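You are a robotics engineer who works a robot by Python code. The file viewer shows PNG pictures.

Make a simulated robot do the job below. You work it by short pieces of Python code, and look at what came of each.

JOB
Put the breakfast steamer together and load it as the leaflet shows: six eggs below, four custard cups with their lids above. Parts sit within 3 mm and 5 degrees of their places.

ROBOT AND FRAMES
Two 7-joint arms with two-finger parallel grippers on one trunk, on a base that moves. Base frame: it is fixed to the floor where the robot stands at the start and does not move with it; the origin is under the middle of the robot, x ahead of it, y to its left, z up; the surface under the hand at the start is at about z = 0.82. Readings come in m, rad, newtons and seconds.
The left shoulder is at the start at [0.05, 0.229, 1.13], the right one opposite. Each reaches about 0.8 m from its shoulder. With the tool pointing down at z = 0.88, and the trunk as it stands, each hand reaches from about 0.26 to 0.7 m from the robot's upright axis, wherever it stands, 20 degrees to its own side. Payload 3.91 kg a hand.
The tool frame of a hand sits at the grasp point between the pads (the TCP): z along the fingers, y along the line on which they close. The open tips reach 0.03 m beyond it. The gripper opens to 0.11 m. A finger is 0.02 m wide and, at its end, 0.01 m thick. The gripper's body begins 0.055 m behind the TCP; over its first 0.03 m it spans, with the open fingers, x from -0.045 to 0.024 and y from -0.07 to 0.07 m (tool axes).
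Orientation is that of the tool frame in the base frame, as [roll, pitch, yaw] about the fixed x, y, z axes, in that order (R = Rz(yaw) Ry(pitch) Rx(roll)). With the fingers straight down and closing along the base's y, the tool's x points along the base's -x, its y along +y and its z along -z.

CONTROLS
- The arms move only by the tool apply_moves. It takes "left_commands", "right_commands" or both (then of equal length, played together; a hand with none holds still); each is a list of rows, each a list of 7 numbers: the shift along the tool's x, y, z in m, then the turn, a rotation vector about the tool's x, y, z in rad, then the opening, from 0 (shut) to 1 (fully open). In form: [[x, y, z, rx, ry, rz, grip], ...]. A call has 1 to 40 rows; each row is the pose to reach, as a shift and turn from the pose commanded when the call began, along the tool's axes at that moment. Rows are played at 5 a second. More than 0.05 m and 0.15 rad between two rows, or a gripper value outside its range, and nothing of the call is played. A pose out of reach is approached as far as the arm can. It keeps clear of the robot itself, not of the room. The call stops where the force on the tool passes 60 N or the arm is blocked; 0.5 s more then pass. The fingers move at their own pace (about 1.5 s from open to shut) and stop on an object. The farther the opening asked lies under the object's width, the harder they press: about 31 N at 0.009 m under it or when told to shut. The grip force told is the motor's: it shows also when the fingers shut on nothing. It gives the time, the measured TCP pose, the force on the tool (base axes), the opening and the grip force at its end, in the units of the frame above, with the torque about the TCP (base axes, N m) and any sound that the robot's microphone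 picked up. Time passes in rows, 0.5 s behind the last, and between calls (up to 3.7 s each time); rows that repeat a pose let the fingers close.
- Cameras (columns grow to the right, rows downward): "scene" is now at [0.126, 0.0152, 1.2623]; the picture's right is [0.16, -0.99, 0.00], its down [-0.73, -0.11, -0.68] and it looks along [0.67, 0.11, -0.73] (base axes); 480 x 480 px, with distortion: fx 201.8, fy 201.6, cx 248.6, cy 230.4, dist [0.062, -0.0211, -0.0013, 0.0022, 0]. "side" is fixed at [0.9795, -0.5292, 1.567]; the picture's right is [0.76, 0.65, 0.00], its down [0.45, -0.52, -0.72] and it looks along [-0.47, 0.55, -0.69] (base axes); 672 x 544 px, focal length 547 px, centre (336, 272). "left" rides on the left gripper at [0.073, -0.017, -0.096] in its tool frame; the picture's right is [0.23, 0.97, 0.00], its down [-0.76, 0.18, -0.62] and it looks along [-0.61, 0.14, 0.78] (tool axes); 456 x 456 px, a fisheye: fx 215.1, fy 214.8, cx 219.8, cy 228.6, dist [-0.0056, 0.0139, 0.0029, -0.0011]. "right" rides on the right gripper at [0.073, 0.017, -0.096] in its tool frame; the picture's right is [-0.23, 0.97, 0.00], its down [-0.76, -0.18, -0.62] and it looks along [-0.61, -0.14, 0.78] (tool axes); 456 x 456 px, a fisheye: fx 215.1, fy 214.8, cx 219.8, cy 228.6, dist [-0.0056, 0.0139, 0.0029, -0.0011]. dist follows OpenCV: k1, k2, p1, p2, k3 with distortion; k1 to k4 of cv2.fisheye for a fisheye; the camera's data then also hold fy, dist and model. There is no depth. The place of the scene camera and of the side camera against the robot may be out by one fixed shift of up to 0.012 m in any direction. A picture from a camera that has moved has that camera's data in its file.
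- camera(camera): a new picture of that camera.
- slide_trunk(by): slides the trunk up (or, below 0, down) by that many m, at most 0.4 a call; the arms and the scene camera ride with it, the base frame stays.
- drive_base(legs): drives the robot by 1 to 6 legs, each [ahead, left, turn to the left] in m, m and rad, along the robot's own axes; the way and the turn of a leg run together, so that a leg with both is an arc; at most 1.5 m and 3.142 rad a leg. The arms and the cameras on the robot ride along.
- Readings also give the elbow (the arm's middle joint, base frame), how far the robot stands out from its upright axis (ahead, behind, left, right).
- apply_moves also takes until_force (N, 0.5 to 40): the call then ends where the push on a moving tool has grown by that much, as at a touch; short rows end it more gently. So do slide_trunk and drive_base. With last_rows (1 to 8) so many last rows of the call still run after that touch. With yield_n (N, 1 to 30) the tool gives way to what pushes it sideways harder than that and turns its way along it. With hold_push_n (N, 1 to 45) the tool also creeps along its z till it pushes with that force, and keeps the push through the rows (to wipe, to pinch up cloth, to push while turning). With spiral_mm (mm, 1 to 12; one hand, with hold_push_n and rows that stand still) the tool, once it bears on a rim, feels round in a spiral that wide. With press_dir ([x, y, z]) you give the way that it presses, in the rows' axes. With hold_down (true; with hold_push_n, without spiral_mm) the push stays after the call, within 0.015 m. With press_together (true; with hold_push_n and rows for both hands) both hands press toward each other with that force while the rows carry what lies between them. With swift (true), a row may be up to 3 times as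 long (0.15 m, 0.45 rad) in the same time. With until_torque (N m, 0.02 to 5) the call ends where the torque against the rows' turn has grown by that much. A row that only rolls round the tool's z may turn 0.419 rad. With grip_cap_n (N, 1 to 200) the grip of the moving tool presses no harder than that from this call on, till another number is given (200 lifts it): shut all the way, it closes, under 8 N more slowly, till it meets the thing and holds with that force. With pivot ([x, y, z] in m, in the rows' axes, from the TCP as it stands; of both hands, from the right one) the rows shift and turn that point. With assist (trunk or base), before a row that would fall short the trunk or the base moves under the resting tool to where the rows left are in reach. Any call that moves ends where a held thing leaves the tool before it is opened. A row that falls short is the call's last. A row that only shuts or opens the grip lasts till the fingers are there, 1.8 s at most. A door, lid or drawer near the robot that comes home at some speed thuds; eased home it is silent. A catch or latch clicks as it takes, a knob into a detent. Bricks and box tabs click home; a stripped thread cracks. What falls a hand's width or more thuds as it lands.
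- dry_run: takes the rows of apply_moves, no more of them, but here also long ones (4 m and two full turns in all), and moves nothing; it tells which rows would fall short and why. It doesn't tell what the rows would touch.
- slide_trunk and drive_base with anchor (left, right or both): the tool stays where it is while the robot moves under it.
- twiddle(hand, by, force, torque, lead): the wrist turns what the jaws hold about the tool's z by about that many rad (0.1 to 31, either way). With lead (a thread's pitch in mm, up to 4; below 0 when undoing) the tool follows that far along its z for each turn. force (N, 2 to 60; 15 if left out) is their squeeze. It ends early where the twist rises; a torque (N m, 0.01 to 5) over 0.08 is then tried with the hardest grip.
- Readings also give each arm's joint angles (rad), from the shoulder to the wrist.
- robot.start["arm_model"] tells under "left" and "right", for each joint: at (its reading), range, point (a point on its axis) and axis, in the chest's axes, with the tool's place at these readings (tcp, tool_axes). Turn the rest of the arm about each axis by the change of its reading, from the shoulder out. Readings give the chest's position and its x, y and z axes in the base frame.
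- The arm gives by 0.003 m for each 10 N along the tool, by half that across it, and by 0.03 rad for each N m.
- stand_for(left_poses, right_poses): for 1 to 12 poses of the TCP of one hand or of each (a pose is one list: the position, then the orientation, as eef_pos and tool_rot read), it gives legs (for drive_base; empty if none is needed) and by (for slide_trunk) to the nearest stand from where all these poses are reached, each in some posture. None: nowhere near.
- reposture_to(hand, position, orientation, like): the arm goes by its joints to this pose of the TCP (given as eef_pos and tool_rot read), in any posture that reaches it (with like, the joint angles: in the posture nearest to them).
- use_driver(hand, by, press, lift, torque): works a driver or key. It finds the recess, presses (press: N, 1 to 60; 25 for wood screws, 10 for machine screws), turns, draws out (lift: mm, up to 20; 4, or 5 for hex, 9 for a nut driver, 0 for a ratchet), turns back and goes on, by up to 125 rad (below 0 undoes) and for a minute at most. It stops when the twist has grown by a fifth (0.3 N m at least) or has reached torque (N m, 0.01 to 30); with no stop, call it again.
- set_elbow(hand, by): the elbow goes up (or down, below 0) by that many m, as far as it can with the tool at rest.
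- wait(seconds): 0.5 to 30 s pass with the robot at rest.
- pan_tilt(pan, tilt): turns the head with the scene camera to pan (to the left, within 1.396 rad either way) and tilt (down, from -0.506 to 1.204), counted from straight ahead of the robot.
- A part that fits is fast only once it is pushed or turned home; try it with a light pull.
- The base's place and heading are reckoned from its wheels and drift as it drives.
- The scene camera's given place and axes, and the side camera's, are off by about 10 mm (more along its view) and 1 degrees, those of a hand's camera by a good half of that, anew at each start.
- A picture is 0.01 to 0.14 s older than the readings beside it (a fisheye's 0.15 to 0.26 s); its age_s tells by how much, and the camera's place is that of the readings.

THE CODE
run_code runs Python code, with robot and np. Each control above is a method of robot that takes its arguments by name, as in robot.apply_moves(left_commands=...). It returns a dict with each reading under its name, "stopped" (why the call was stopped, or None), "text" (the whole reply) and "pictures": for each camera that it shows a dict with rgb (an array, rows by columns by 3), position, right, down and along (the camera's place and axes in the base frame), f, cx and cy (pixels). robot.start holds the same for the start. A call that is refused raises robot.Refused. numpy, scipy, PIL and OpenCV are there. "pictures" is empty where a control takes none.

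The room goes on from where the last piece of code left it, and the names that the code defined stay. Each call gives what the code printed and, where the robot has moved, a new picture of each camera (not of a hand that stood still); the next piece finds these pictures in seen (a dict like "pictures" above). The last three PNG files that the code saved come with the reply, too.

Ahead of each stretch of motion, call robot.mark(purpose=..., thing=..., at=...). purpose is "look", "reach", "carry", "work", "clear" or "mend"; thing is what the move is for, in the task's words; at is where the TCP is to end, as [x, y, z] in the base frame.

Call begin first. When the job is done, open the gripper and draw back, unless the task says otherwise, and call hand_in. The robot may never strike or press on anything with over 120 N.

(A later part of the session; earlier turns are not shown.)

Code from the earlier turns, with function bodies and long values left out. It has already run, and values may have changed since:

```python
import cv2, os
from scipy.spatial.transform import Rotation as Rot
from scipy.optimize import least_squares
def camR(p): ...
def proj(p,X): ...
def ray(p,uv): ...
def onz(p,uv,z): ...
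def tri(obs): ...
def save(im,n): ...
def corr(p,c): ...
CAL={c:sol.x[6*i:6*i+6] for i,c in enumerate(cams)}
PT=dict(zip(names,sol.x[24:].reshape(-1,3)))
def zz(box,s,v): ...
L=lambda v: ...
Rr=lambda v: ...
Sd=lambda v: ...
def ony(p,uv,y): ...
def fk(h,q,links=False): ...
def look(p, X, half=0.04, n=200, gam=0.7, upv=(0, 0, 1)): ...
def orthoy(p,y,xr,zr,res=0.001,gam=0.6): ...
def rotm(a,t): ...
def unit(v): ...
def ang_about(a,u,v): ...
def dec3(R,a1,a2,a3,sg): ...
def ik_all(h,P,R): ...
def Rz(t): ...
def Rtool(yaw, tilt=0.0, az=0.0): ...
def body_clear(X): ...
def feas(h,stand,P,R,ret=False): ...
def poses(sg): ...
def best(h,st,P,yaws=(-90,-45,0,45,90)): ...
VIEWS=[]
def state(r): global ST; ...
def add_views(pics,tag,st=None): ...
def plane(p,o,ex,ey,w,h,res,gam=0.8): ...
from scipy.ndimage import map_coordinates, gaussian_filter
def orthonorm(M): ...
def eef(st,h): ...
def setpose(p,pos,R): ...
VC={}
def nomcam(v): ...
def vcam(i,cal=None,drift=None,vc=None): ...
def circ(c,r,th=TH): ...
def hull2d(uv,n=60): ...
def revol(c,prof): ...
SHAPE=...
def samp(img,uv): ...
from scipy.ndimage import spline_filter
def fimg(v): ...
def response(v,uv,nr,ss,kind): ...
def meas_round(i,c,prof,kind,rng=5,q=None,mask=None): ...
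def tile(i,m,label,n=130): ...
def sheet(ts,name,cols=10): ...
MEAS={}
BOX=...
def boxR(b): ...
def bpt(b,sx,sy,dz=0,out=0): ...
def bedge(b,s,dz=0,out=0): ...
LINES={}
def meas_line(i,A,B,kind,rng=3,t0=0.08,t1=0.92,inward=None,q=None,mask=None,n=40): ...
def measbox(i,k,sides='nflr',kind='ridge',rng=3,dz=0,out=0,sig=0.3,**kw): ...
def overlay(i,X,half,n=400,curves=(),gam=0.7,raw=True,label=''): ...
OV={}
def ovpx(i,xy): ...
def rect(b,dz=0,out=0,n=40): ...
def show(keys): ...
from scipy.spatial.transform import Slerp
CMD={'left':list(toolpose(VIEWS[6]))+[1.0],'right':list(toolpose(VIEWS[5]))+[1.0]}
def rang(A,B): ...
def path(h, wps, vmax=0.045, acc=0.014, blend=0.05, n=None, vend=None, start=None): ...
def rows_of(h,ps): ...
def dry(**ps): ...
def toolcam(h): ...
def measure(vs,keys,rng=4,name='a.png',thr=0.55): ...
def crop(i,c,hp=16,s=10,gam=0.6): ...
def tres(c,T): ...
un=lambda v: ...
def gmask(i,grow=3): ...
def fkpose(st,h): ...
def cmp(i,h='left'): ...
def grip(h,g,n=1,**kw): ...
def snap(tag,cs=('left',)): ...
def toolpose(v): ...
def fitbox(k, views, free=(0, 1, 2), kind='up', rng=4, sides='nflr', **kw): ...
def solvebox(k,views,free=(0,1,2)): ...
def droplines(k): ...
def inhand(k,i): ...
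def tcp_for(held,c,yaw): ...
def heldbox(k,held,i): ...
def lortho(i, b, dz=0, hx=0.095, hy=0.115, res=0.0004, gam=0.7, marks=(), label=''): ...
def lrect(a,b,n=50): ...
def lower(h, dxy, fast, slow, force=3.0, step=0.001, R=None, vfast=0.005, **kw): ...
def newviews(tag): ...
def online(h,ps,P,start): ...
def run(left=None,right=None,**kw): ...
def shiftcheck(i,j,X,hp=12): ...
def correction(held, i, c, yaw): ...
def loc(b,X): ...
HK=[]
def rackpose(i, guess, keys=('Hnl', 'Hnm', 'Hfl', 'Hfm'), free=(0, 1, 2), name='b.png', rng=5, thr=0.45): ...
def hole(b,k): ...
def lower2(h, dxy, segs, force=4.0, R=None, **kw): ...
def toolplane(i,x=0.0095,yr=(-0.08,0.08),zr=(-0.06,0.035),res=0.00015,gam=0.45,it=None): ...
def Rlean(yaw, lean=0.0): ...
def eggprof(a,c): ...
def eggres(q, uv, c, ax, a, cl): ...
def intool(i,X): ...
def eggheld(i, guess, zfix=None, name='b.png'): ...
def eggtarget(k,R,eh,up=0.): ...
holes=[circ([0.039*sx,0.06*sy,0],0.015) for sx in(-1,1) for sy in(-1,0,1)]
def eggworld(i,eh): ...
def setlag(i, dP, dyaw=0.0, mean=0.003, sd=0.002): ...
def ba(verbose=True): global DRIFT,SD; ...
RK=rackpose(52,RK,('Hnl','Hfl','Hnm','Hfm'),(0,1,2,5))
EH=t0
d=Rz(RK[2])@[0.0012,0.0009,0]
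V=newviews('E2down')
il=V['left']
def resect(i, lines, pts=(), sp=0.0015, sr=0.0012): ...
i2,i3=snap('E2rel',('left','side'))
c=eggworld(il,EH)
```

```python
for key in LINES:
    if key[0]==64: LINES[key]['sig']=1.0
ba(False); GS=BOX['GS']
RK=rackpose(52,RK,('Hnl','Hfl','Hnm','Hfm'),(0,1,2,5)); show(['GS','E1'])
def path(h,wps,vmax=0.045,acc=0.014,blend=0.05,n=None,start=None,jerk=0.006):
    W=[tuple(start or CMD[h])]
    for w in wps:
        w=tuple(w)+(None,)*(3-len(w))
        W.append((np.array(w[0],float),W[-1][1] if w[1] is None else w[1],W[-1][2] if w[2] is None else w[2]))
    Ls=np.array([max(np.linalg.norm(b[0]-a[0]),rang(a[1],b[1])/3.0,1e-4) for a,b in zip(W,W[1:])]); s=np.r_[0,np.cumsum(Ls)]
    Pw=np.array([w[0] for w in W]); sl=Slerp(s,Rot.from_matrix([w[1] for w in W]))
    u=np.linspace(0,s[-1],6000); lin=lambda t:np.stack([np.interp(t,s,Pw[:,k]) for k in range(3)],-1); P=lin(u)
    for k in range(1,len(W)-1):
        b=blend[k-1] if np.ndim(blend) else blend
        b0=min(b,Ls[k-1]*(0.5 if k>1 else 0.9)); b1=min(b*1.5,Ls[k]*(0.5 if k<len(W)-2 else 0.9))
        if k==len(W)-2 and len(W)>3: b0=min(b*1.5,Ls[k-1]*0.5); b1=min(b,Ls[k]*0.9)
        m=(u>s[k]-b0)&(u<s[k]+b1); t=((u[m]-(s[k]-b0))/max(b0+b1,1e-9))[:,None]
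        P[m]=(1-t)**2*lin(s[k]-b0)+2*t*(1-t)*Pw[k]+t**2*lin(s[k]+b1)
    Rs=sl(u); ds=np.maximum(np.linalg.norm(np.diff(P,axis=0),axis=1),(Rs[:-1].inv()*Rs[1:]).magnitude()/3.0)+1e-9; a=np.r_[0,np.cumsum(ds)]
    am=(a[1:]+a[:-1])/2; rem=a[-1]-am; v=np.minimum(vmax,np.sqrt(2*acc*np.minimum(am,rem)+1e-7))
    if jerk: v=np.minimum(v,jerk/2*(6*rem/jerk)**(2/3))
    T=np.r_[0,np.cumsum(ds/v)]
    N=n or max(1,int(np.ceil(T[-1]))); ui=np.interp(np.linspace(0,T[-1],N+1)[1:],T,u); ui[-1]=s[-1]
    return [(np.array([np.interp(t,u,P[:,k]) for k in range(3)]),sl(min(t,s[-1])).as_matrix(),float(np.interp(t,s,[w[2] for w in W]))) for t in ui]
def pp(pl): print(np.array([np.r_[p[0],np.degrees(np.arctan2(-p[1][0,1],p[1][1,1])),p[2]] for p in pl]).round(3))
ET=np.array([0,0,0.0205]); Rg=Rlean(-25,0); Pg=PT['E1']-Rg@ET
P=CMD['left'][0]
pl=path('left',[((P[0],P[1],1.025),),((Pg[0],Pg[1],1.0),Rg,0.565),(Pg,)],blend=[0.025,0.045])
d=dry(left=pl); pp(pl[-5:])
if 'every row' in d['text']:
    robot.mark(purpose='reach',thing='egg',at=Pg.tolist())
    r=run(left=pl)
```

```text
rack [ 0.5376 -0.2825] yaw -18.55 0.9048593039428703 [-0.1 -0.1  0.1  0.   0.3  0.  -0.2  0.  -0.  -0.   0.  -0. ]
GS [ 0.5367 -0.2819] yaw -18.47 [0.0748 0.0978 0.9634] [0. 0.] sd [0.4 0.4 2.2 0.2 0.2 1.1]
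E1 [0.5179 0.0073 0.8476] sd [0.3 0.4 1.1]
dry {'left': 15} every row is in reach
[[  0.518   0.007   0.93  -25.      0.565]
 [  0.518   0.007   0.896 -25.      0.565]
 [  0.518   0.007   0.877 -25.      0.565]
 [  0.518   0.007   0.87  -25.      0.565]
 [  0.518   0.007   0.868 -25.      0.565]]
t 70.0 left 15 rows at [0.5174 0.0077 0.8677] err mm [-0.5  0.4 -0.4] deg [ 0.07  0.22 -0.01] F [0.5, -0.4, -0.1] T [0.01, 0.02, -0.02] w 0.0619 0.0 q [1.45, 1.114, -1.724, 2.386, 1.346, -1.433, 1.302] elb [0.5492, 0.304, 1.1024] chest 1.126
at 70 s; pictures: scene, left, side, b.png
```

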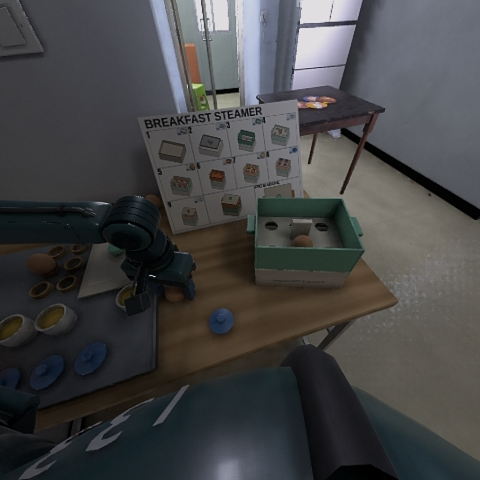

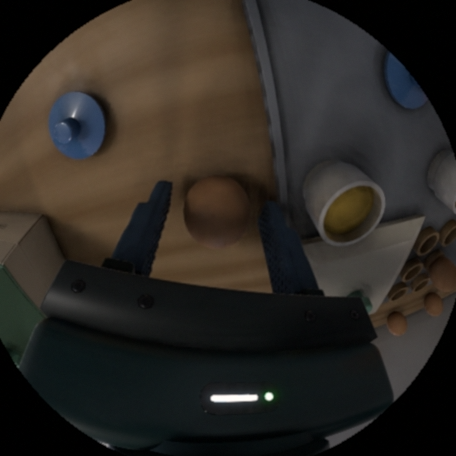

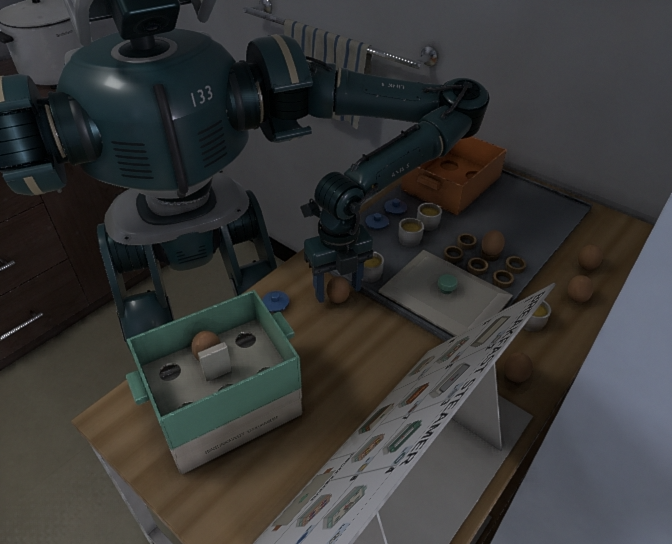

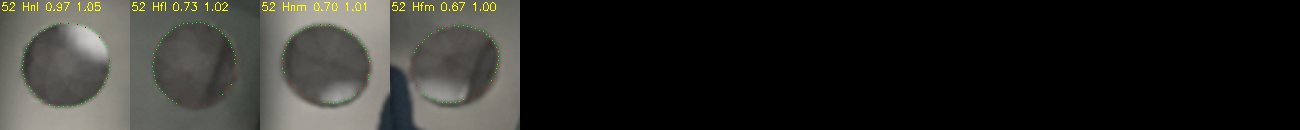

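```python
def eggheld(i,guess,name='b.png',zs=0.0005):
    P,R=toolpose(VIEWS[i]); q=corr(nomcam(VIEWS[i]),CAL['left']); c=P+R@guess
    m=meas_round(i,c,*SHAPE['E'],rng=3,q=q,mask=gmask(i,2))
    f=lambda x:np.r_[eggres(q,m['raw'],x,np.array([0,0,1.]),0.0214,0.027),(x[2]-c[2])/zs]
    s=least_squares(f,c,x_scale=1e-3,loss='soft_l1',f_scale=0.4); t=R.T@(s.x-P)
    TILES.append(tile(i,m,'%d %.2f %.2f'%(i,m['inl'],m['scale']),300)); sheet(TILES[-3:],name,3); print('egg in tool',(t*1e3).round(2),'inl',round(m['inl'],2),'rms',np.std(s.fun).round(2)); return t
TILES=[]
def egg_at_grasp(k,others=()):
    V=newviews(k+'grasp'); il=V['left']; cmp(il); setlag(il,[0,0,-1.],mean=0.0005,sd=0.0007)
    measure([il],[k]+list(others),3,'c.png',0.45); ba(False); show([k]+list(others))
    t=intool(il,PT[k]); print('by adjustment',(t*1e3).round(2)); return il,eggheld(il,t)
il,t0=egg_at_grasp('E1',['L4','CC','E3'])
if abs(t0[1])<0.0007:
    r=grip('left',0.0,grip_cap_n=7); i2,=snap('E1held'); t1=eggheld(i2,t0)
```

```text
E1grasp {'scene': 72, 'right': 73, 'left': 74, 'side': 75}
74 fused [0.5176 0.008  0.8683] eef- [-0.2 -0.3 -0.6] fk- [-0.6  0.4 -0. ] [0.02 0.02 0.12] cmd- [ 0.3 -0.7 -0.2] [-0.08 -0.19 -0.04]
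E1 [0.5178 0.0074 0.8474] sd [0.3 0.3 1.1]
L4 [ 0.4375 -0.0759  0.8262] sd [0.3 0.4 1.1]
CC [0.525  0.0927 0.868 ] sd [0.4 0.4 1.1]
E3 [0.6709 0.2981 0.8613] sd [0.7 0.9 1.3]
by adjustment [-0.35 -0.07 20.95]
egg in tool [-0.21 -0.24 21.41] inl 0.65 rms 0.27
t 72.0 left 1 rows at [0.5174 0.0077 0.8677] err mm [-0.5  0.4 -0.4] deg [0.13 0.19 0.04] F [0.3, 0.1, -0.3] T [0.01, -0.01, 0.02] w 0.0423 4.1 q [1.45, 1.114, -1.724, 2.386, 1.346, -1.433, 1.302] elb [0.5492, 0.304, 1.1024] chest 1.126
['left_mean force: [-0.18, -0.01, -0.02]']
view 76 left E1held
egg in tool [-0.61  0.31 20.88] inl 0.47 rms 0.29
at 72 s; pictures: scene, left, side, c.png, b.png
```

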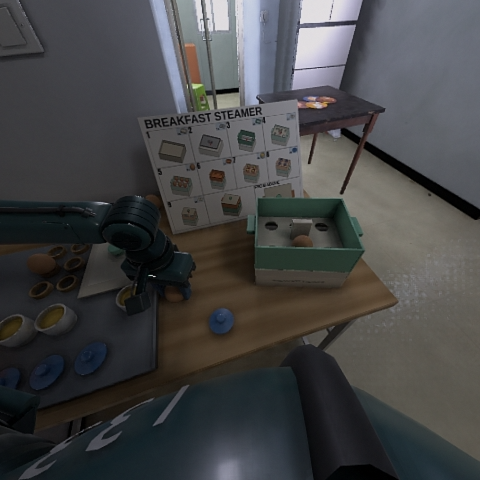

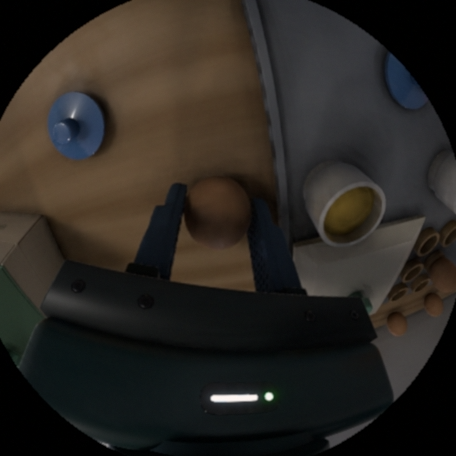

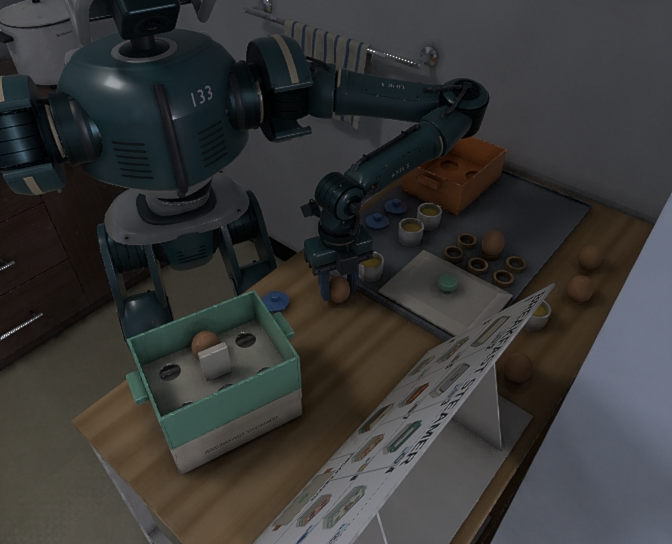

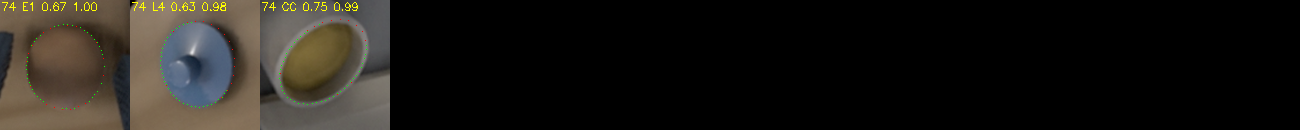

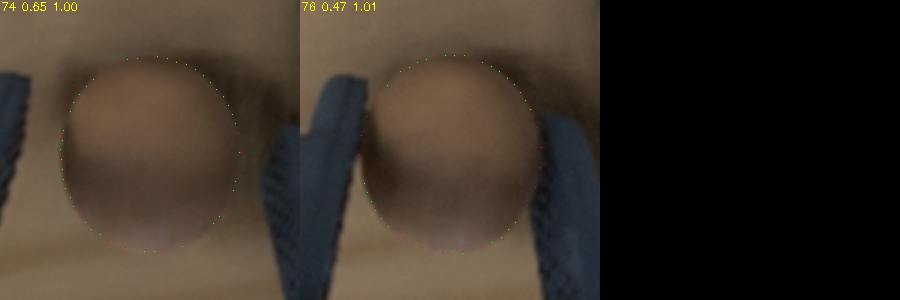

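```python
EH=np.array([-0.0004,0,0.0208]); SEAT=0.0198
def egg_carry(k,Rp,up=0.006,via=None,lift=1.03):
    Pp=eggtarget(k,Rp,EH,up); P=CMD['left'][0]
    w=[((P[0],P[1],lift),)]+([via] if via else [])+[((Pp[0],Pp[1],1.045),Rp),(Pp,)]
    return Pp,path('left',w,blend=[0.06]+([0.15] if via else [])+[0.025],vmax=0.042,acc=0.011)
def egg_hover(k,keys,tag):
    V=newviews(tag); il=V['left']; cmp(il); VC[il]=np.zeros(6)
    e=eggworld(il,EH); print('by readings: egg off hole',(loc(RK,e)-loc(RK,hole(RK,k)))*1e3-[0,0,SEAT*1e3])
    try:
        b=rackpose(il,RK,keys,(0,1),'c.png',4,0.35); off=loc(b,e)-loc(b,hole(b,k)); print('by holes: egg off hole',off*1e3-[0,0,SEAT*1e3])
    except Exception as ex: print(ex); off=None
    a=lortho(il,RK,0,0.085,0.1,0.0003,0.55,marks=holes+[lrect(0.0705,0.093)])
    b=overlay(il,e,0.035,567,[hull2d(proj(vcam(il),revol(e,SHAPE['E'][0])))],gam=0.5)
    save(np.hstack([a,b[:a.shape[0]]]),'a.png'); return V,off
Pp,pl=egg_carry('Hfm',Rlean(-18.5,0)); d=dry(left=pl); pp(pl[-6:])
if 'every row' in d['text']:
    robot.mark(purpose='carry',thing='egg',at=(Pp-[0,0,0.006]).tolist())
    r=run(left=pl)
```

```text
dry {'left': 17} every row is in reach
[[  0.57   -0.273   1.043 -18.978   0.   ]
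 [  0.574  -0.295   1.014 -18.5     0.   ]
 [  0.574  -0.295   0.983 -18.5     0.   ]
 [  0.574  -0.295   0.962 -18.5     0.   ]
 [  0.574  -0.295   0.953 -18.5     0.   ]
 [  0.574  -0.295   0.952 -18.5     0.   ]]
t 75.9 left 17 rows at [ 0.5731 -0.2951  0.9518] err mm [-1.1 -0.3  0.3] deg [ 0.12 -0.1  -0.21] F [-0.3, 0.7, -1.6] T [0.01, -0.01, 0.0] w 0.0422 4.5 q [1.66, 0.11, -1.648, 1.33, 1.67, -1.529, 1.332] elb [0.5814, 0.0057, 1.1539] chest 1.1263
at 76 s; pictures: scene, left, side
```

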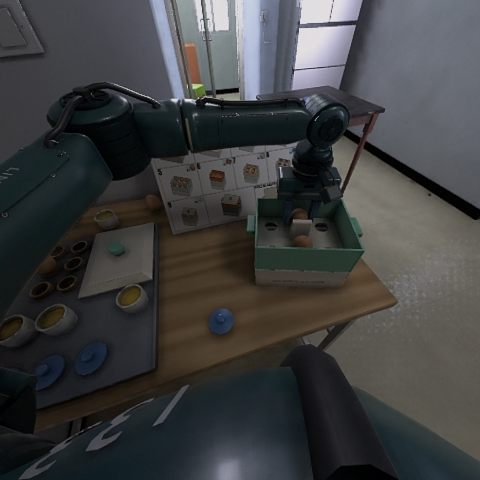

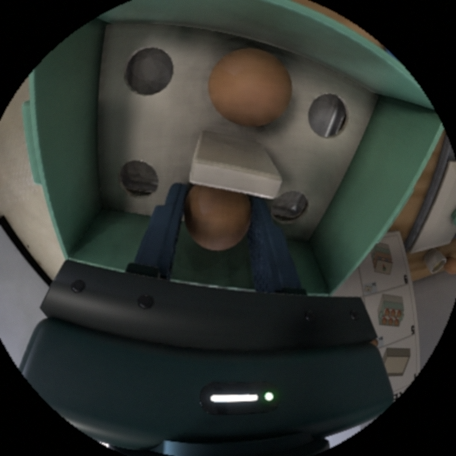

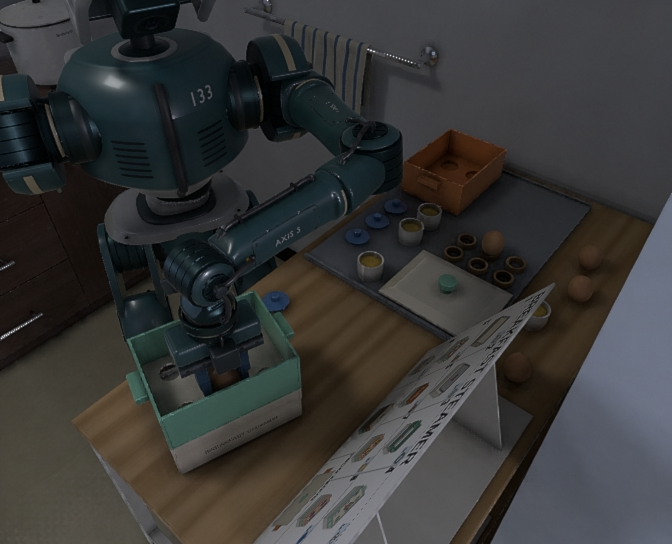

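```python
V,off=egg_hover('Hfm',('Hnl','Hnr','Hfl','Hfr'),'E1hover')
```

```text
E1hover {'scene': 77, 'right': 78, 'left': 79, 'side': 80}
79 fused [ 0.5735 -0.2945  0.9516] eef- [-0.4 -0.6  0.2] fk- [-0.2  0.2 -0.4] [ 0.02 -0.    0.04] cmd- [ 0.7 -0.3 -0.1] [-0.1   0.18  0.25]
by readings: egg off hole [-0.6833  0.0824  6.1225]
rack [ 0.538  -0.2819] yaw -18.55 0.9048593039428703 [ 0.7  0.  -0.3 -0.4 -0.1  0.5 -0.   0.4  0.   0. ]
by holes: egg off hole [-0.8391 -0.5313  6.1225]
at 76 s; pictures: c.png, a.png
```

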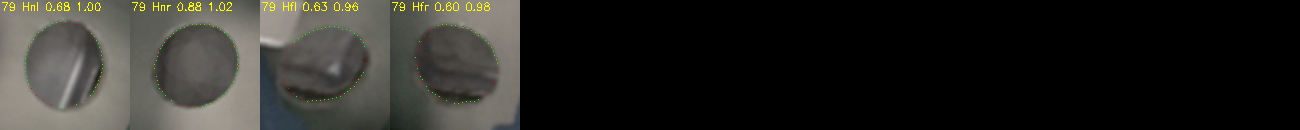

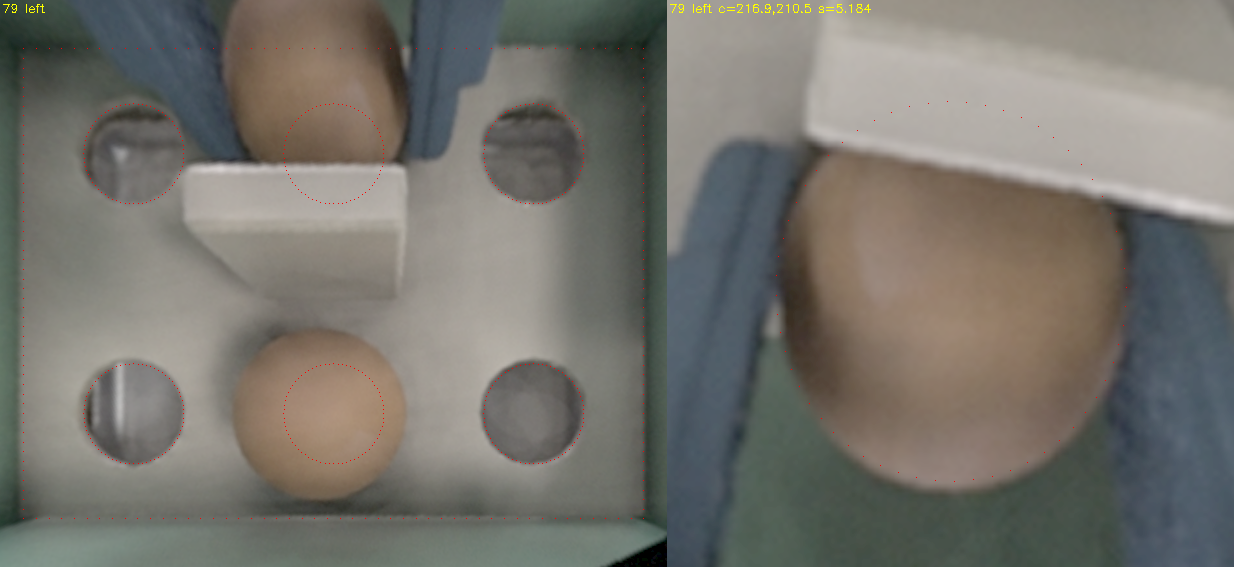

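```python
def eggpts(i,c,rng=3,mask=None,n=90):
    m=meas_round(i,c,*SHAPE['E'],rng=rng,mask=mask or gmask(i,2)); return m
c0=hole(RK,'Hnm')+[0,0,SEAT]
ms={i:eggpts(i,c0) for i in (79,75,73,72)}
sheet([tile(i,m,'%d %.2f %.3f'%(i,m['inl'],m['scale']),320) for i,m in ms.items() if m],'a.png',4)
print({i:m['shift'] for i,m in ms.items() if m})
print(loc(RK,onz(vcam(79),ms[79]['uv'],c0[2]))*1e3)
# shape from the close views of standing eggs
obs=[(vcam(i),m['raw']) for (i,kk),m in MEAS.items() if kk=='E1']
f=lambda x:np.concatenate([eggres(q,uv,x[:3],np.array([0,0,1.]),x[3],x[4]) for q,uv in obs])
s=least_squares(f,np.r_[PT['E1'],0.0215,0.027],x_scale=1e-3,loss='soft_l1',f_scale=0.4); print(s.x)
def enh(im):
    f=im.astype(np.float32); r=f[...,0]/(f[...,1]+1); r=gaussian_filter(r,1.0); lo,hi=np.percentile(r,[2,98]); return np.repeat((np.clip((r-lo)/(hi-lo),0,1)*255).astype(np.uint8)[...,None],3,2)
ts=[]
for i,c in ((74,PT['E1']),(76,PT['E1']),(3,PT['E1']),(3,PT['E3']),(58,PT['E1']),(79,eggworld(79,EH))):
    im=enh(overlay(i,c,0.036,420,gam=1.0,raw=False)); cc,sc,n=OV[i]
    for p in hull2d(proj(vcam(i),revol(c,SHAPE['E'][0]))): cv2.circle(im,tuple(np.round((p-cc)*sc+n/2).astype(int).tolist()),1,(255,0,0),-1)
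    ts.append(im)
sheet(ts,'b.png',3)
```

```text
{79: array([0.7525, 0.7532]), 75: array([ 0.1613, -0.129 ]), 73: array([ 0.4445, -0.0433]), 72: array([-0.2003, -0.418 ])}
[-38.7013   0.4877  19.7516]
[0.5178 0.0075 0.8471 0.0215 0.0273]
at 76 s; pictures: a.png, b.png
```

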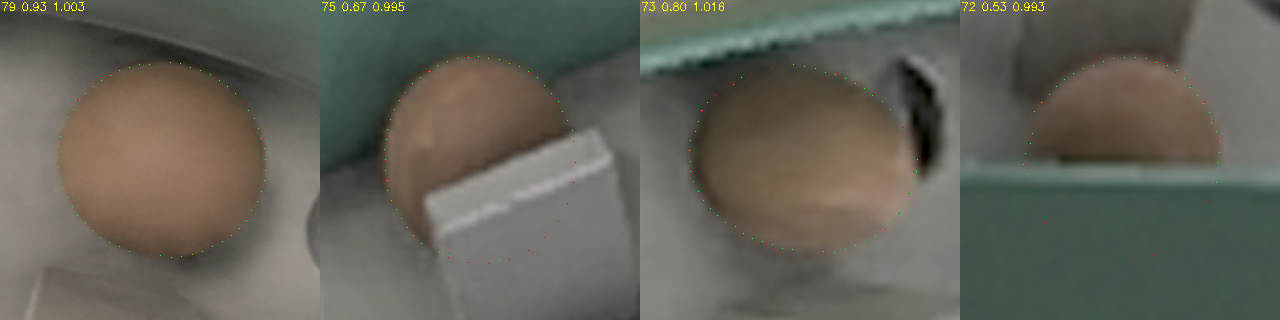

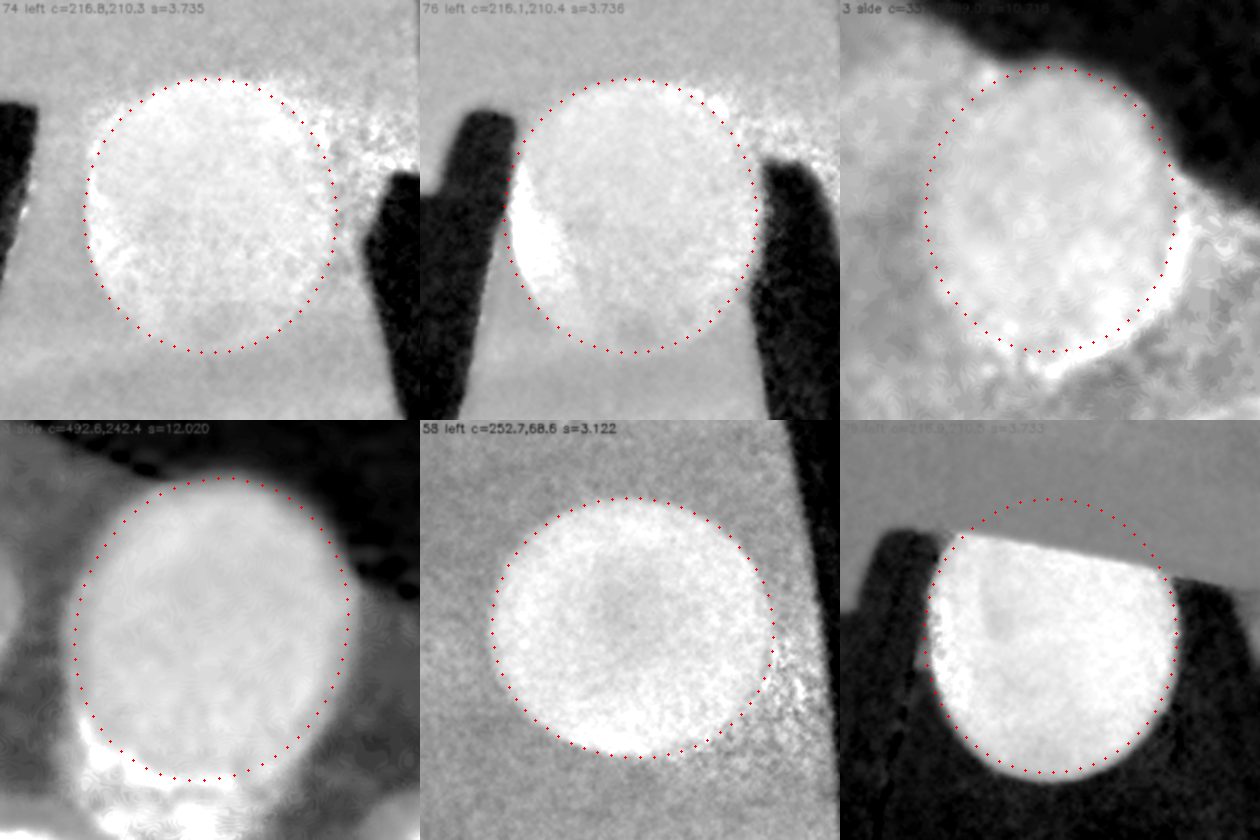

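```python
def stretch(i,box=(175,165,260,260),s=5):
    x0,y0,x1,y1=box; c=VIEWS[i]['p']['rgb'][y0:y1,x0:x1].astype(np.float32); c=gaussian_filter(c,(0.6,0.6,0)); lo,hi=np.percentile(c,[8,99.5])
    c=cv2.resize(np.clip((c-lo)/(hi-lo),0,1),None,fx=s,fy=s,interpolation=cv2.INTER_CUBIC); im=(np.clip(c,0,1)**0.8*255).astype(np.uint8).copy()
    q=toolcam('left'); pts=hull2d(proj(q,revol(np.array([-0.0004,0,0.0208]),SHAPE['E'][0])),40)
    for p in pts: cv2.circle(im,tuple(np.round((p-[x0,y0]+0.5)*s-0.5).astype(int).tolist()),1,(255,0,0),-1)
    cv2.putText(im,str(i),(2,14),0,.5,(255,255,0),1); return im
sheet([stretch(i) for i in (74,76,79,58,64,70)],'a.png',3)
for i in (74,76,79,58,64,70): print(i,VIEWS[i]['p']['rgb'][242:256,213:217].mean(1).round().astype(int).T.tolist())
```

```text
74 [[72, 76, 78, 80, 83, 86, 88, 86, 86, 86, 88, 87, 89, 89], [55, 58, 60, 61, 64, 66, 67, 67, 68, 68, 70, 69, 71, 72], [46, 50, 51, 52, 53, 53, 52, 49, 48, 48, 49, 48, 51, 52]]
76 [[67, 70, 74, 76, 78, 81, 86, 91, 94, 94, 94, 96, 96, 98], [52, 55, 58, 59, 60, 62, 66, 70, 73, 75, 75, 78, 77, 78], [43, 46, 49, 50, 51, 52, 54, 55, 55, 54, 54, 55, 55, 56]]
79 [[75, 77, 80, 82, 82, 84, 85, 76, 49, 26, 20, 20, 20, 20], [59, 61, 64, 64, 64, 66, 68, 64, 42, 26, 24, 26, 26, 26], [50, 52, 55, 56, 56, 59, 60, 56, 36, 20, 19, 20, 20, 20]]
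58 [[44, 47, 49, 51, 52, 54, 62, 72, 81, 86, 86, 86, 87, 89], [32, 33, 34, 36, 36, 38, 45, 55, 64, 68, 68, 68, 69, 70], [23, 24, 25, 26, 27, 28, 33, 40, 47, 49, 47, 47, 49, 50]]
64 [[70, 73, 76, 79, 79, 80, 80, 70, 44, 26, 22, 23, 22, 23], [52, 56, 59, 61, 62, 63, 63, 55, 34, 20, 19, 20, 20, 20], [46, 48, 51, 53, 54, 55, 56, 48, 28, 16, 15, 16, 16, 16]]
70 [[76, 79, 83, 84, 85, 86, 84, 74, 49, 30, 28, 27, 27, 26], [59, 61, 64, 65, 65, 67, 67, 59, 39, 24, 24, 24, 25, 24], [49, 51, 54, 56, 56, 58, 59, 52, 33, 20, 20, 20, 21, 21]]
at 76 s; pictures: a.png
```

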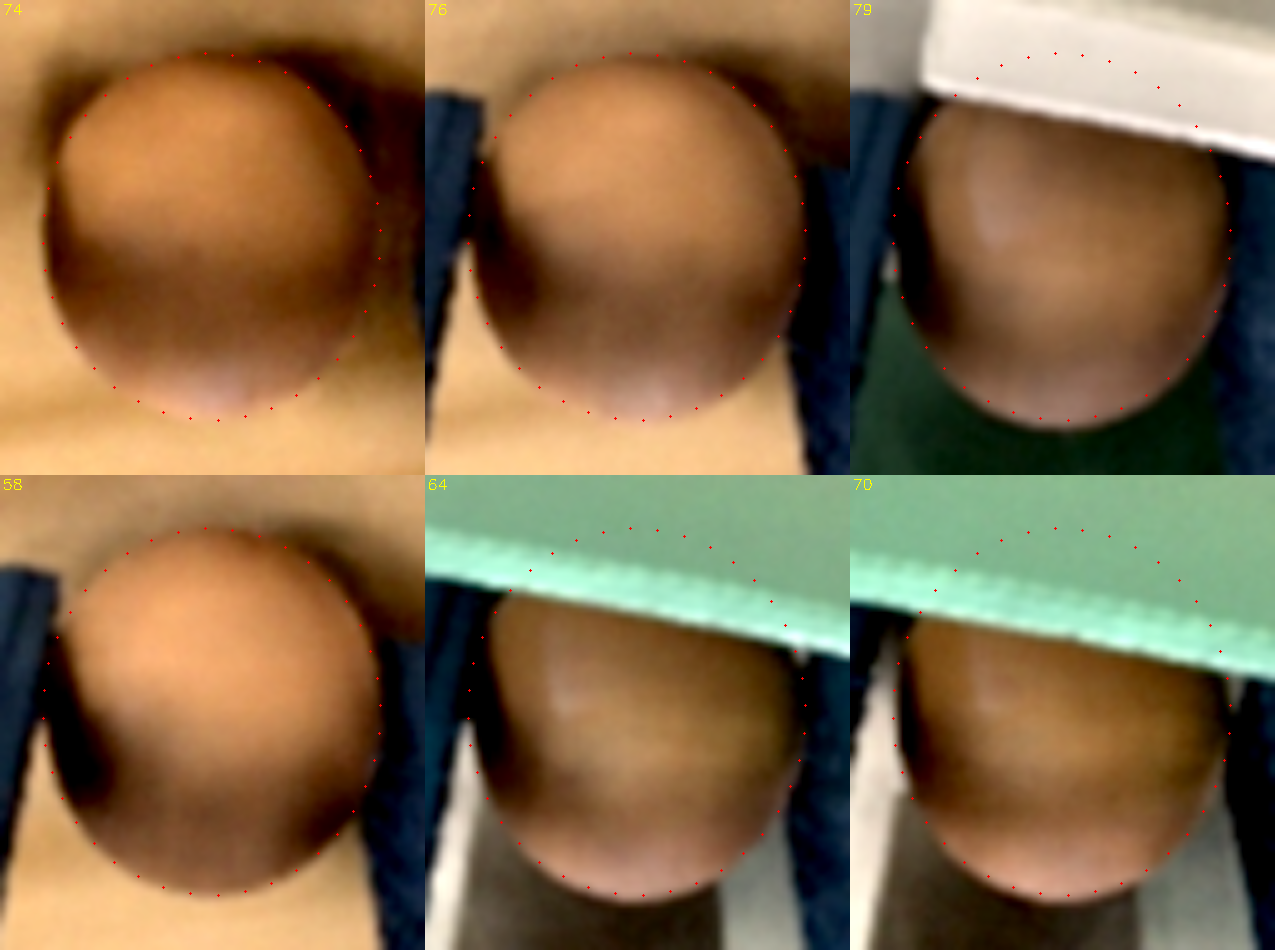

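```python
def fimg(v):
    if 'fl' not in v:
        im=(v['p']['rgb'].astype(np.float32)/255.)**2.2; v['fl']=np.stack([spline_filter(gaussian_filter(im[...,k],0.5),3) for k in range(3)],-1)
    return v['fl']
def response(v,uv,nr,ss,kind):
    img=fimg(v); f=lambda o:samp(img,uv[:,None]+(ss+o)[None,:,None]*nr[:,None])
    f0=f(0); lm=np.maximum(f0.mean((1,2)),1e-3)[:,None]; k=0.227*lm**(0.227-1)
    if kind=='edge':
        g=f(0.5)-f(-0.5); m=g.mean(-1); return k*np.sqrt(m**2+6*((g-m[...,None])**2).mean(-1))
    if kind=='up': return k*np.maximum((f(0.5)-f(-0.5)).mean(-1),0)
    if kind=='down': return k*np.maximum(-(f(0.5)-f(-0.5)).mean(-1),0)
    if kind=='ridge': return k*np.maximum((f0-(f(1.5)+f(-1.5))/2).mean(-1),0)
    if kind=='valley': return k*np.maximum(-(f0-(f(1.5)+f(-1.5))/2).mean(-1),0)
def egg_seat(dloc,up=0.006):
    d=Rz(RK[2])@[dloc[0],dloc[1],0]
    robot.mark(purpose='carry',thing='egg',at=(CMD['left'][0]+d-[0,0,up]).tolist())
    r=lower2('left',d[:2],[(up-0.003,0.0015),(up+0.004,0.0008)],force=2.0)
    P,R=eef(r,'left'); print('egg now',(loc(RK,P+R@EH))*1e3); return r
r=egg_seat((0.0007,0.0004))
```

```text
t 77.9 left 11 rows at [ 0.5746 -0.2958  0.946 ] err mm [-0.4 -1.2  0. ] deg [ 0.1  -0.16 -0.27] F [-0.5, -0.1, -1.7] T [0.01, 0.0, 0.02] w 0.0422 4.0 q [1.649, 0.11, -1.653, 1.326, 1.662, -1.522, 1.328] elb [0.579, 0.0049, 1.1494] chest 1.1263
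STOPPED stopped in row 8 (left hand): the force on the tool changed by as much as was asked; the commanded pose now lies on the row's line, as far along as the tool got
egg now [39.7227 -0.8244 20.3416]
at 78 s; pictures: scene, left, side
```

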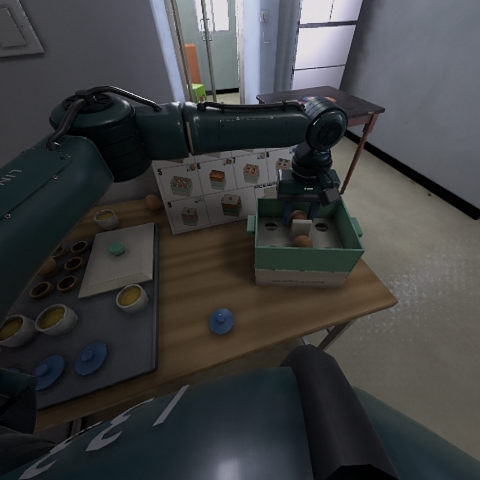

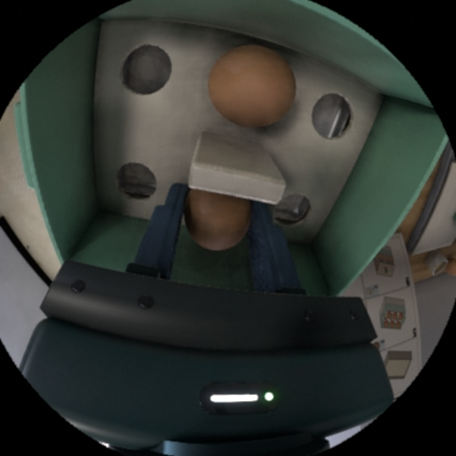

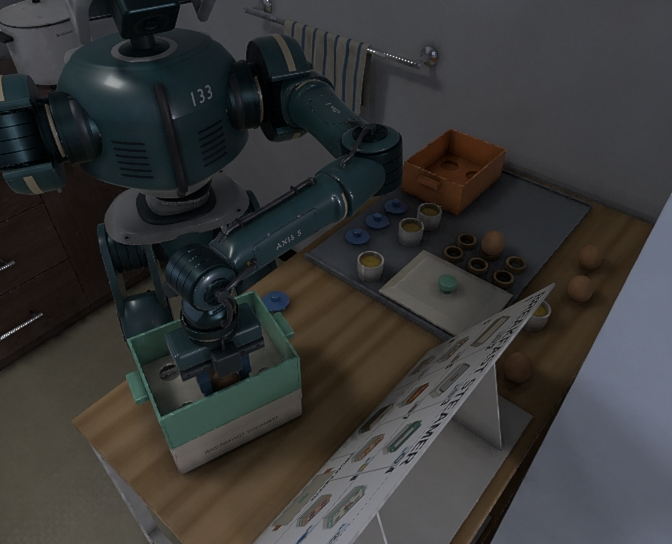

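```python
V,off=egg_hover('Hfm',('Hnl','Hnr','Hfl','Hfr'),'E1down')
def egg_release(tag,w=0.049):
    robot.mark(purpose='clear',thing='egg',at=(CMD['left'][0]+[0,0,0.08]).tolist())
    r=grip('left',w/0.11); i2,=snap(tag); VC[i2]=np.zeros(6); c=eggworld(V['left'],EH)
    ms=[meas_round(j,c,*SHAPE['E'],rng=3,q=vcam(V['left']),mask=gmask(V['left'],2)) for j in (V['left'],i2)]
    if all(ms):
        print('egg moved px',(ms[1]['uv']-ms[0]['uv']).round(2)); sheet([tile(j,m,'%d %.2f %.3f'%(j,m['inl'],m['scale']),330) for j,m in zip((V['left'],i2),ms)],'b.png',2)
if np.abs(off[:2]).max()<0.0012: egg_release('E1rel')
```

```text
E1down {'scene': 81, 'right': 82, 'left': 83, 'side': 84}
83 fused [ 0.5746 -0.2945  0.9459] eef- [ 0.  -1.3  0.1] fk- [ 0.1  0.5 -0.8] [0.03 0.02 0.02] cmd- [ 0.5 -0.1  0.1] [-0.16  0.16  0.23]
by readings: egg off hole [0.2768 0.4121 0.3966]
rack [ 0.5382 -0.2817] yaw -18.55 0.9048593039428703 [ 0.5  0.5 -0.1 -0.6 -0.1  0.5 -0.2  0.   0.   0. ]
by holes: egg off hole [-0.0274 -0.5011  0.3966]
t 78.2 left 1 rows at [ 0.5747 -0.2958  0.946 ] err mm [-0.3 -1.2  0. ] deg [ 0.23 -0.14 -0.15] F [-0.1, -0.5, 0.2] T [-0.01, -0.01, -0.03] w 0.0493 0.0 q [1.649, 0.11, -1.653, 1.326, 1.662, -1.522, 1.328] elb [0.579, 0.0049, 1.1494] chest 1.1263
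['left_mean force: [-0.34, 0.46, -0.25]']
view 85 left E1rel
egg moved px [0.02 0.6 ]
at 78 s; pictures: scene, left, side, c.png, a.png, b.png
```

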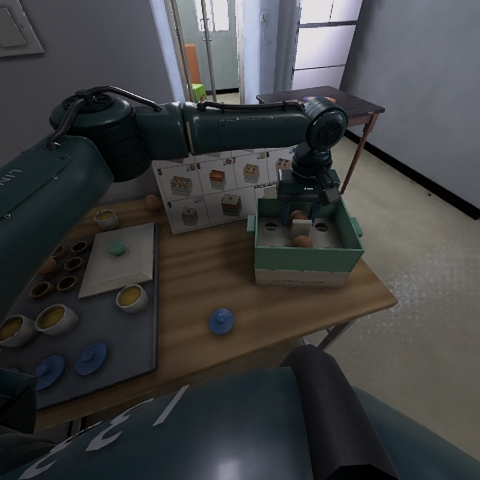

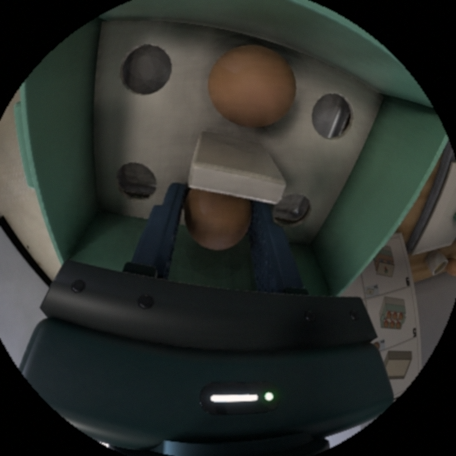

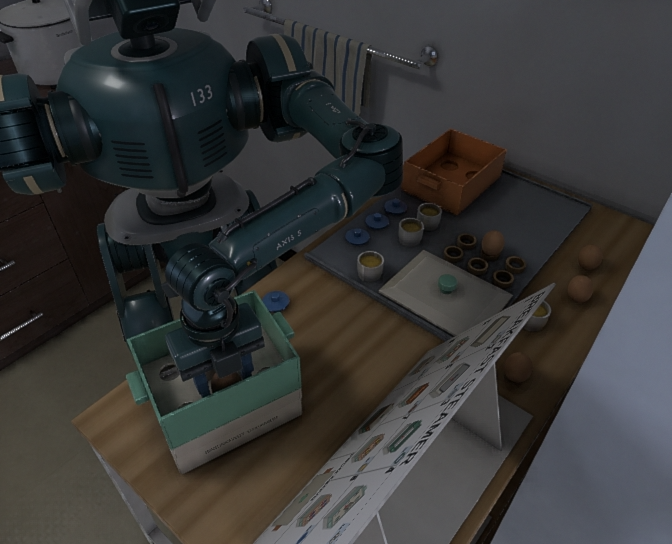

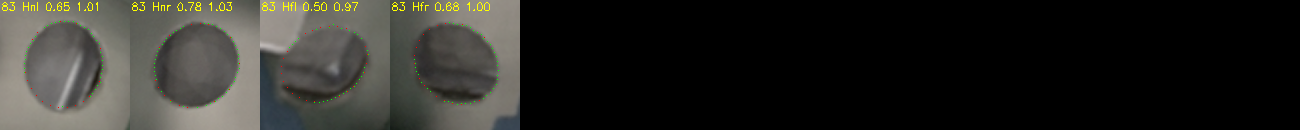

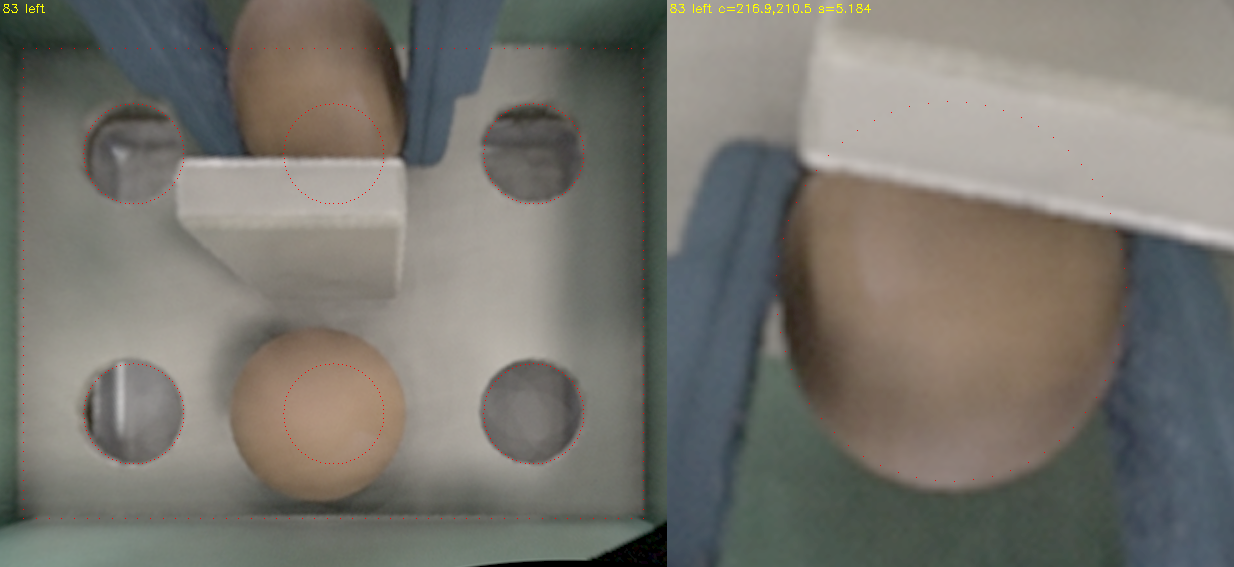

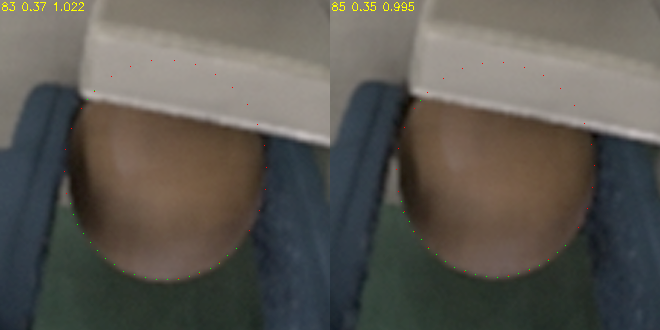

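```python
RK[:2]=0.5379,-0.2821
print('table far-left corner',onz(vcam(10),zz((0,0),2.5,(1015,228)),0.8205),onz(vcam(10),zz((0,0),2.5,(790,690)),0.8205))
q=vcam(8)
for uv in [(10,222),(80,209),(140,198)]: print(onz(q,np.array(uv,float),0.8205))
TL=tri([(vcam(3),zz((0,0),1.8,(998,511))),(vcam(0),zz((270,85),6,(124,55))),(vcam(8),np.array([138.5,119.5]))]); print(TL,PT['LFbl'])
def boxpts(x,y,z,d=0.004):
    g=[np.linspace(a,b,max(2,int(abs(b-a)/d)+1)) for a,b in (x,y,z)]; G=np.stack(np.meshgrid(*g),-1).reshape(-1,3)
    return G[(np.isin(G[:,0],x))|(np.isin(G[:,1],y))|(np.isin(G[:,2],z))]
def handpts(w):
    f=[];
    for s in(-1,1):
        f+=[boxpts((-0.009,0.009),(s*w/2,s*(w/2+0.01)),(0,0.03),0.002),boxpts((-0.01,0.01),(s*w/2,s*(w/2+0.0138)),(-0.055,0),0.002),boxpts((-0.013,0.013),(s*w/2,s*(w/2+0.016)),(-0.055,-0.043))]
    b=[boxpts((-0.024,0.024),(-0.056,0.056),(-0.075,-0.055),.008),boxpts((-0.028,0.028),(-0.06,0.06),(-0.11,-0.075),.008),boxpts((-0.046,-0.024),(-0.02,0.02),(-0.1,-0.06),.008),
       boxpts((0.058,0.105),(-0.037,0.003),(-0.13,-0.084),.008),revol([0,0,0],[(0.045,z) for z in np.arange(-0.24,-0.11,0.01)]+[(0.055,-0.19)])]
    return np.vstack(f),np.vstack(b)
def sdbox(X,c,h): d=np.abs(X-c)-h; return np.linalg.norm(np.maximum(d,0),axis=1)+np.minimum(d.max(1),0)
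def sdegg(X,c): return (np.linalg.norm((X-c)/[0.0214,0.0214,0.027],axis=1)-1)*0.0214
def clear_tier(P,R,w,T,extra=()):
    f,b=handpts(w); X=np.vstack([f,b])@R.T+P; Lc=(X-bpt(T,0,0))@Rz(T[2]); out={}
    for n,c,h in [('n',(-0.0731,0,-0.04),(0.0019,0.098,0.04)),('f',(0.0731,0,-0.04),(0.0019,0.098,0.04)),('l',(0,0.0961,-0.04),(0.075,0.0019,0.04)),('r',(0,-0.0961,-0.04),(0.075,0.0019,0.04))]+list(extra):
        out[n]=round(float(sdbox(Lc,np.array(c),np.array(h)).min()*1e3),1)
    return out,X
FIN=[('fin',(0.001,0,-0.03),(0.006,0.02,0.028))]
def egg_clear(k,yaw,lean,ex,w=0.047):
    R=Rlean(yaw,lean); P=eggtarget(k,R,np.array([ex,0,0.0205])); o,X=clear_tier(P,R,w,GS,FIN)
    o['eggs']=round(float(min(sdegg(X,hole(RK,j)+[0,0,SEAT]).min() for j in HK if j!=k)*1e3),1); o['plate']=round(float(X[:,2].min()-RK[5])*1e3,1); return o
for k,y0,sg in (('Hfl',24,1),('Hfr',-61,1),('Hnr',-156,1),('Hnl',-61,-1)):
    for lean,ex in ((12,0.003),(15,0.003),(20,0.003),(15,0.002)):
        print(k,lean,ex,[(dy,min(egg_clear(k,y0+dy,lean*sg,-ex*sg).values())) for dy in (-6,-3,0,3,6)],egg_clear(k,y0,lean*sg,-ex*sg))
```

```text
table far-left corner [0.9084 0.6329 0.8205] [0.9437 0.2457 0.8205]
[0.9168 0.4934 0.8205]
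[0.9233 0.3039 0.8205]
[0.9298 0.1213 0.8205]
(array([0.8657, 0.0163, 1.082 ]), [array([-0. ,  0.3]), array([ 0.3, -0.2]), array([-0.4,  0.2])]) [0.7235 0.0162 0.8161]
Hfl 12 0.003 [(-6, 2.5), (-3, 3.2), (0, 2.5), (3, 1.5), (6, 0.6)] {'n': 43.7, 'f': 2.5, 'l': 4.1, 'r': 57.9, 'fin': 32.8, 'eggs': 6.7, 'plate': 7.9}
Hfl 15 0.003 [(-6, 2.2), (-3, 3.0), (0, 2.2), (3, 1.2), (6, 0.4)] {'n': 36.4, 'f': 2.2, 'l': 3.8, 'r': 51.3, 'fin': 29.7, 'eggs': 5.6, 'plate': 7.4}
Hfl 20 0.003 [(-6, 1.5), (-3, 2.6), (0, 1.7), (3, 0.8), (6, -0.1)] {'n': 23.9, 'f': 1.7, 'l': 3.4, 'r': 41.0, 'fin': 24.9, 'eggs': 3.9, 'plate': 6.6}
Hfl 15 0.002 [(-6, 1.7), (-3, 2.4), (0, 1.5), (3, 0.6), (6, -0.3)] {'n': 36.8, 'f': 1.5, 'l': 3.2, 'r': 52.0, 'fin': 30.2, 'eggs': 6.5, 'plate': 7.6}
Hfr 12 0.003 [(-6, 0.8), (-3, 1.7), (0, 2.6), (3, 3.5), (6, 2.7)] {'n': 41.2, 'f': 2.6, 'l': 77.6, 'r': 4.3, 'fin': 33.1, 'eggs': 6.8, 'plate': 8.2}
Hfr 15 0.003 [(-6, 0.5), (-3, 1.4), (0, 2.3), (3, 3.2), (6, 2.5)] {'n': 34.5, 'f': 2.3, 'l': 71.9, 'r': 4.0, 'fin': 30.0, 'eggs': 5.7, 'plate': 7.7}
Hfr 20 0.003 [(-6, 0.1), (-3, 0.9), (0, 1.9), (3, 2.7), (6, 1.6)] {'n': 22.7, 'f': 1.9, 'l': 63.3, 'r': 3.6, 'fin': 25.2, 'eggs': 3.9, 'plate': 7.0}
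Hfr 15 0.002 [(-6, -0.1), (-3, 0.7), (0, 1.6), (3, 2.6), (6, 1.9)] {'n': 34.7, 'f': 1.6, 'l': 72.6, 'r': 3.4, 'fin': 30.5, 'eggs': 6.6, 'plate': 8.0}
Hnr 12 0.003 [(-6, 2.8), (-3, 3.6), (0, 4.4), (3, 4.0), (6, 3.1)] {'n': 4.9, 'f': 43.2, 'l': 57.9, 'r': 4.4, 'fin': 32.9, 'eggs': 6.8, 'plate': 8.1}
Hnr 15 0.003 [(-6, 2.6), (-3, 3.3), (0, 4.1), (3, 3.7), (6, 2.8)] {'n': 4.6, 'f': 35.8, 'l': 51.2, 'r': 4.1, 'fin': 29.8, 'eggs': 5.7, 'plate': 7.6}
Hnr 20 0.003 [(-6, 1.7), (-3, 2.7), (0, 3.7), (3, 3.2), (6, 2.4)] {'n': 4.2, 'f': 23.4, 'l': 40.9, 'r': 3.7, 'fin': 25.1, 'eggs': 4.0, 'plate': 6.9}
Hnr 15 0.002 [(-6, 2.0), (-3, 2.7), (0, 3.5), (3, 3.0), (6, 2.1)] {'n': 3.9, 'f': 36.3, 'l': 51.9, 'r': 3.5, 'fin': 30.3, 'eggs': 6.7, 'plate': 7.9}
Hnl 12 0.003 [(-6, 3.2), (-3, 4.1), (0, 4.0), (3, 3.2), (6, 2.4)] {'n': 5.1, 'f': 49.6, 'l': 4.0, 'r': 89.6, 'fin': 31.6, 'eggs': 6.7, 'plate': 7.8}
Hnl 15 0.003 [(-6, 2.9), (-3, 3.8), (0, 3.7), (3, 2.9), (6, 2.2)] {'n': 4.8, 'f': 46.1, 'l': 3.7, 'r': 86.1, 'fin': 28.1, 'eggs': 5.6, 'plate': 7.3}
Hnl 20 0.003 [(-6, 2.5), (-3, 3.4), (0, 3.3), (3, 2.5), (6, 1.5)] {'n': 4.3, 'f': 40.4, 'l': 3.3, 'r': 79.3, 'fin': 21.9, 'eggs': 3.8, 'plate': 6.5}
Hnl 15 0.002 [(-6, 2.3), (-3, 3.1), (0, 3.1), (3, 2.3), (6, 1.6)] {'n': 4.0, 'f': 46.9, 'l': 3.1, 'r': 86.8, 'fin': 28.4, 'eggs': 6.5, 'plate': 7.6}
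at 78 s; pictures: none, as the robot has not moved
```

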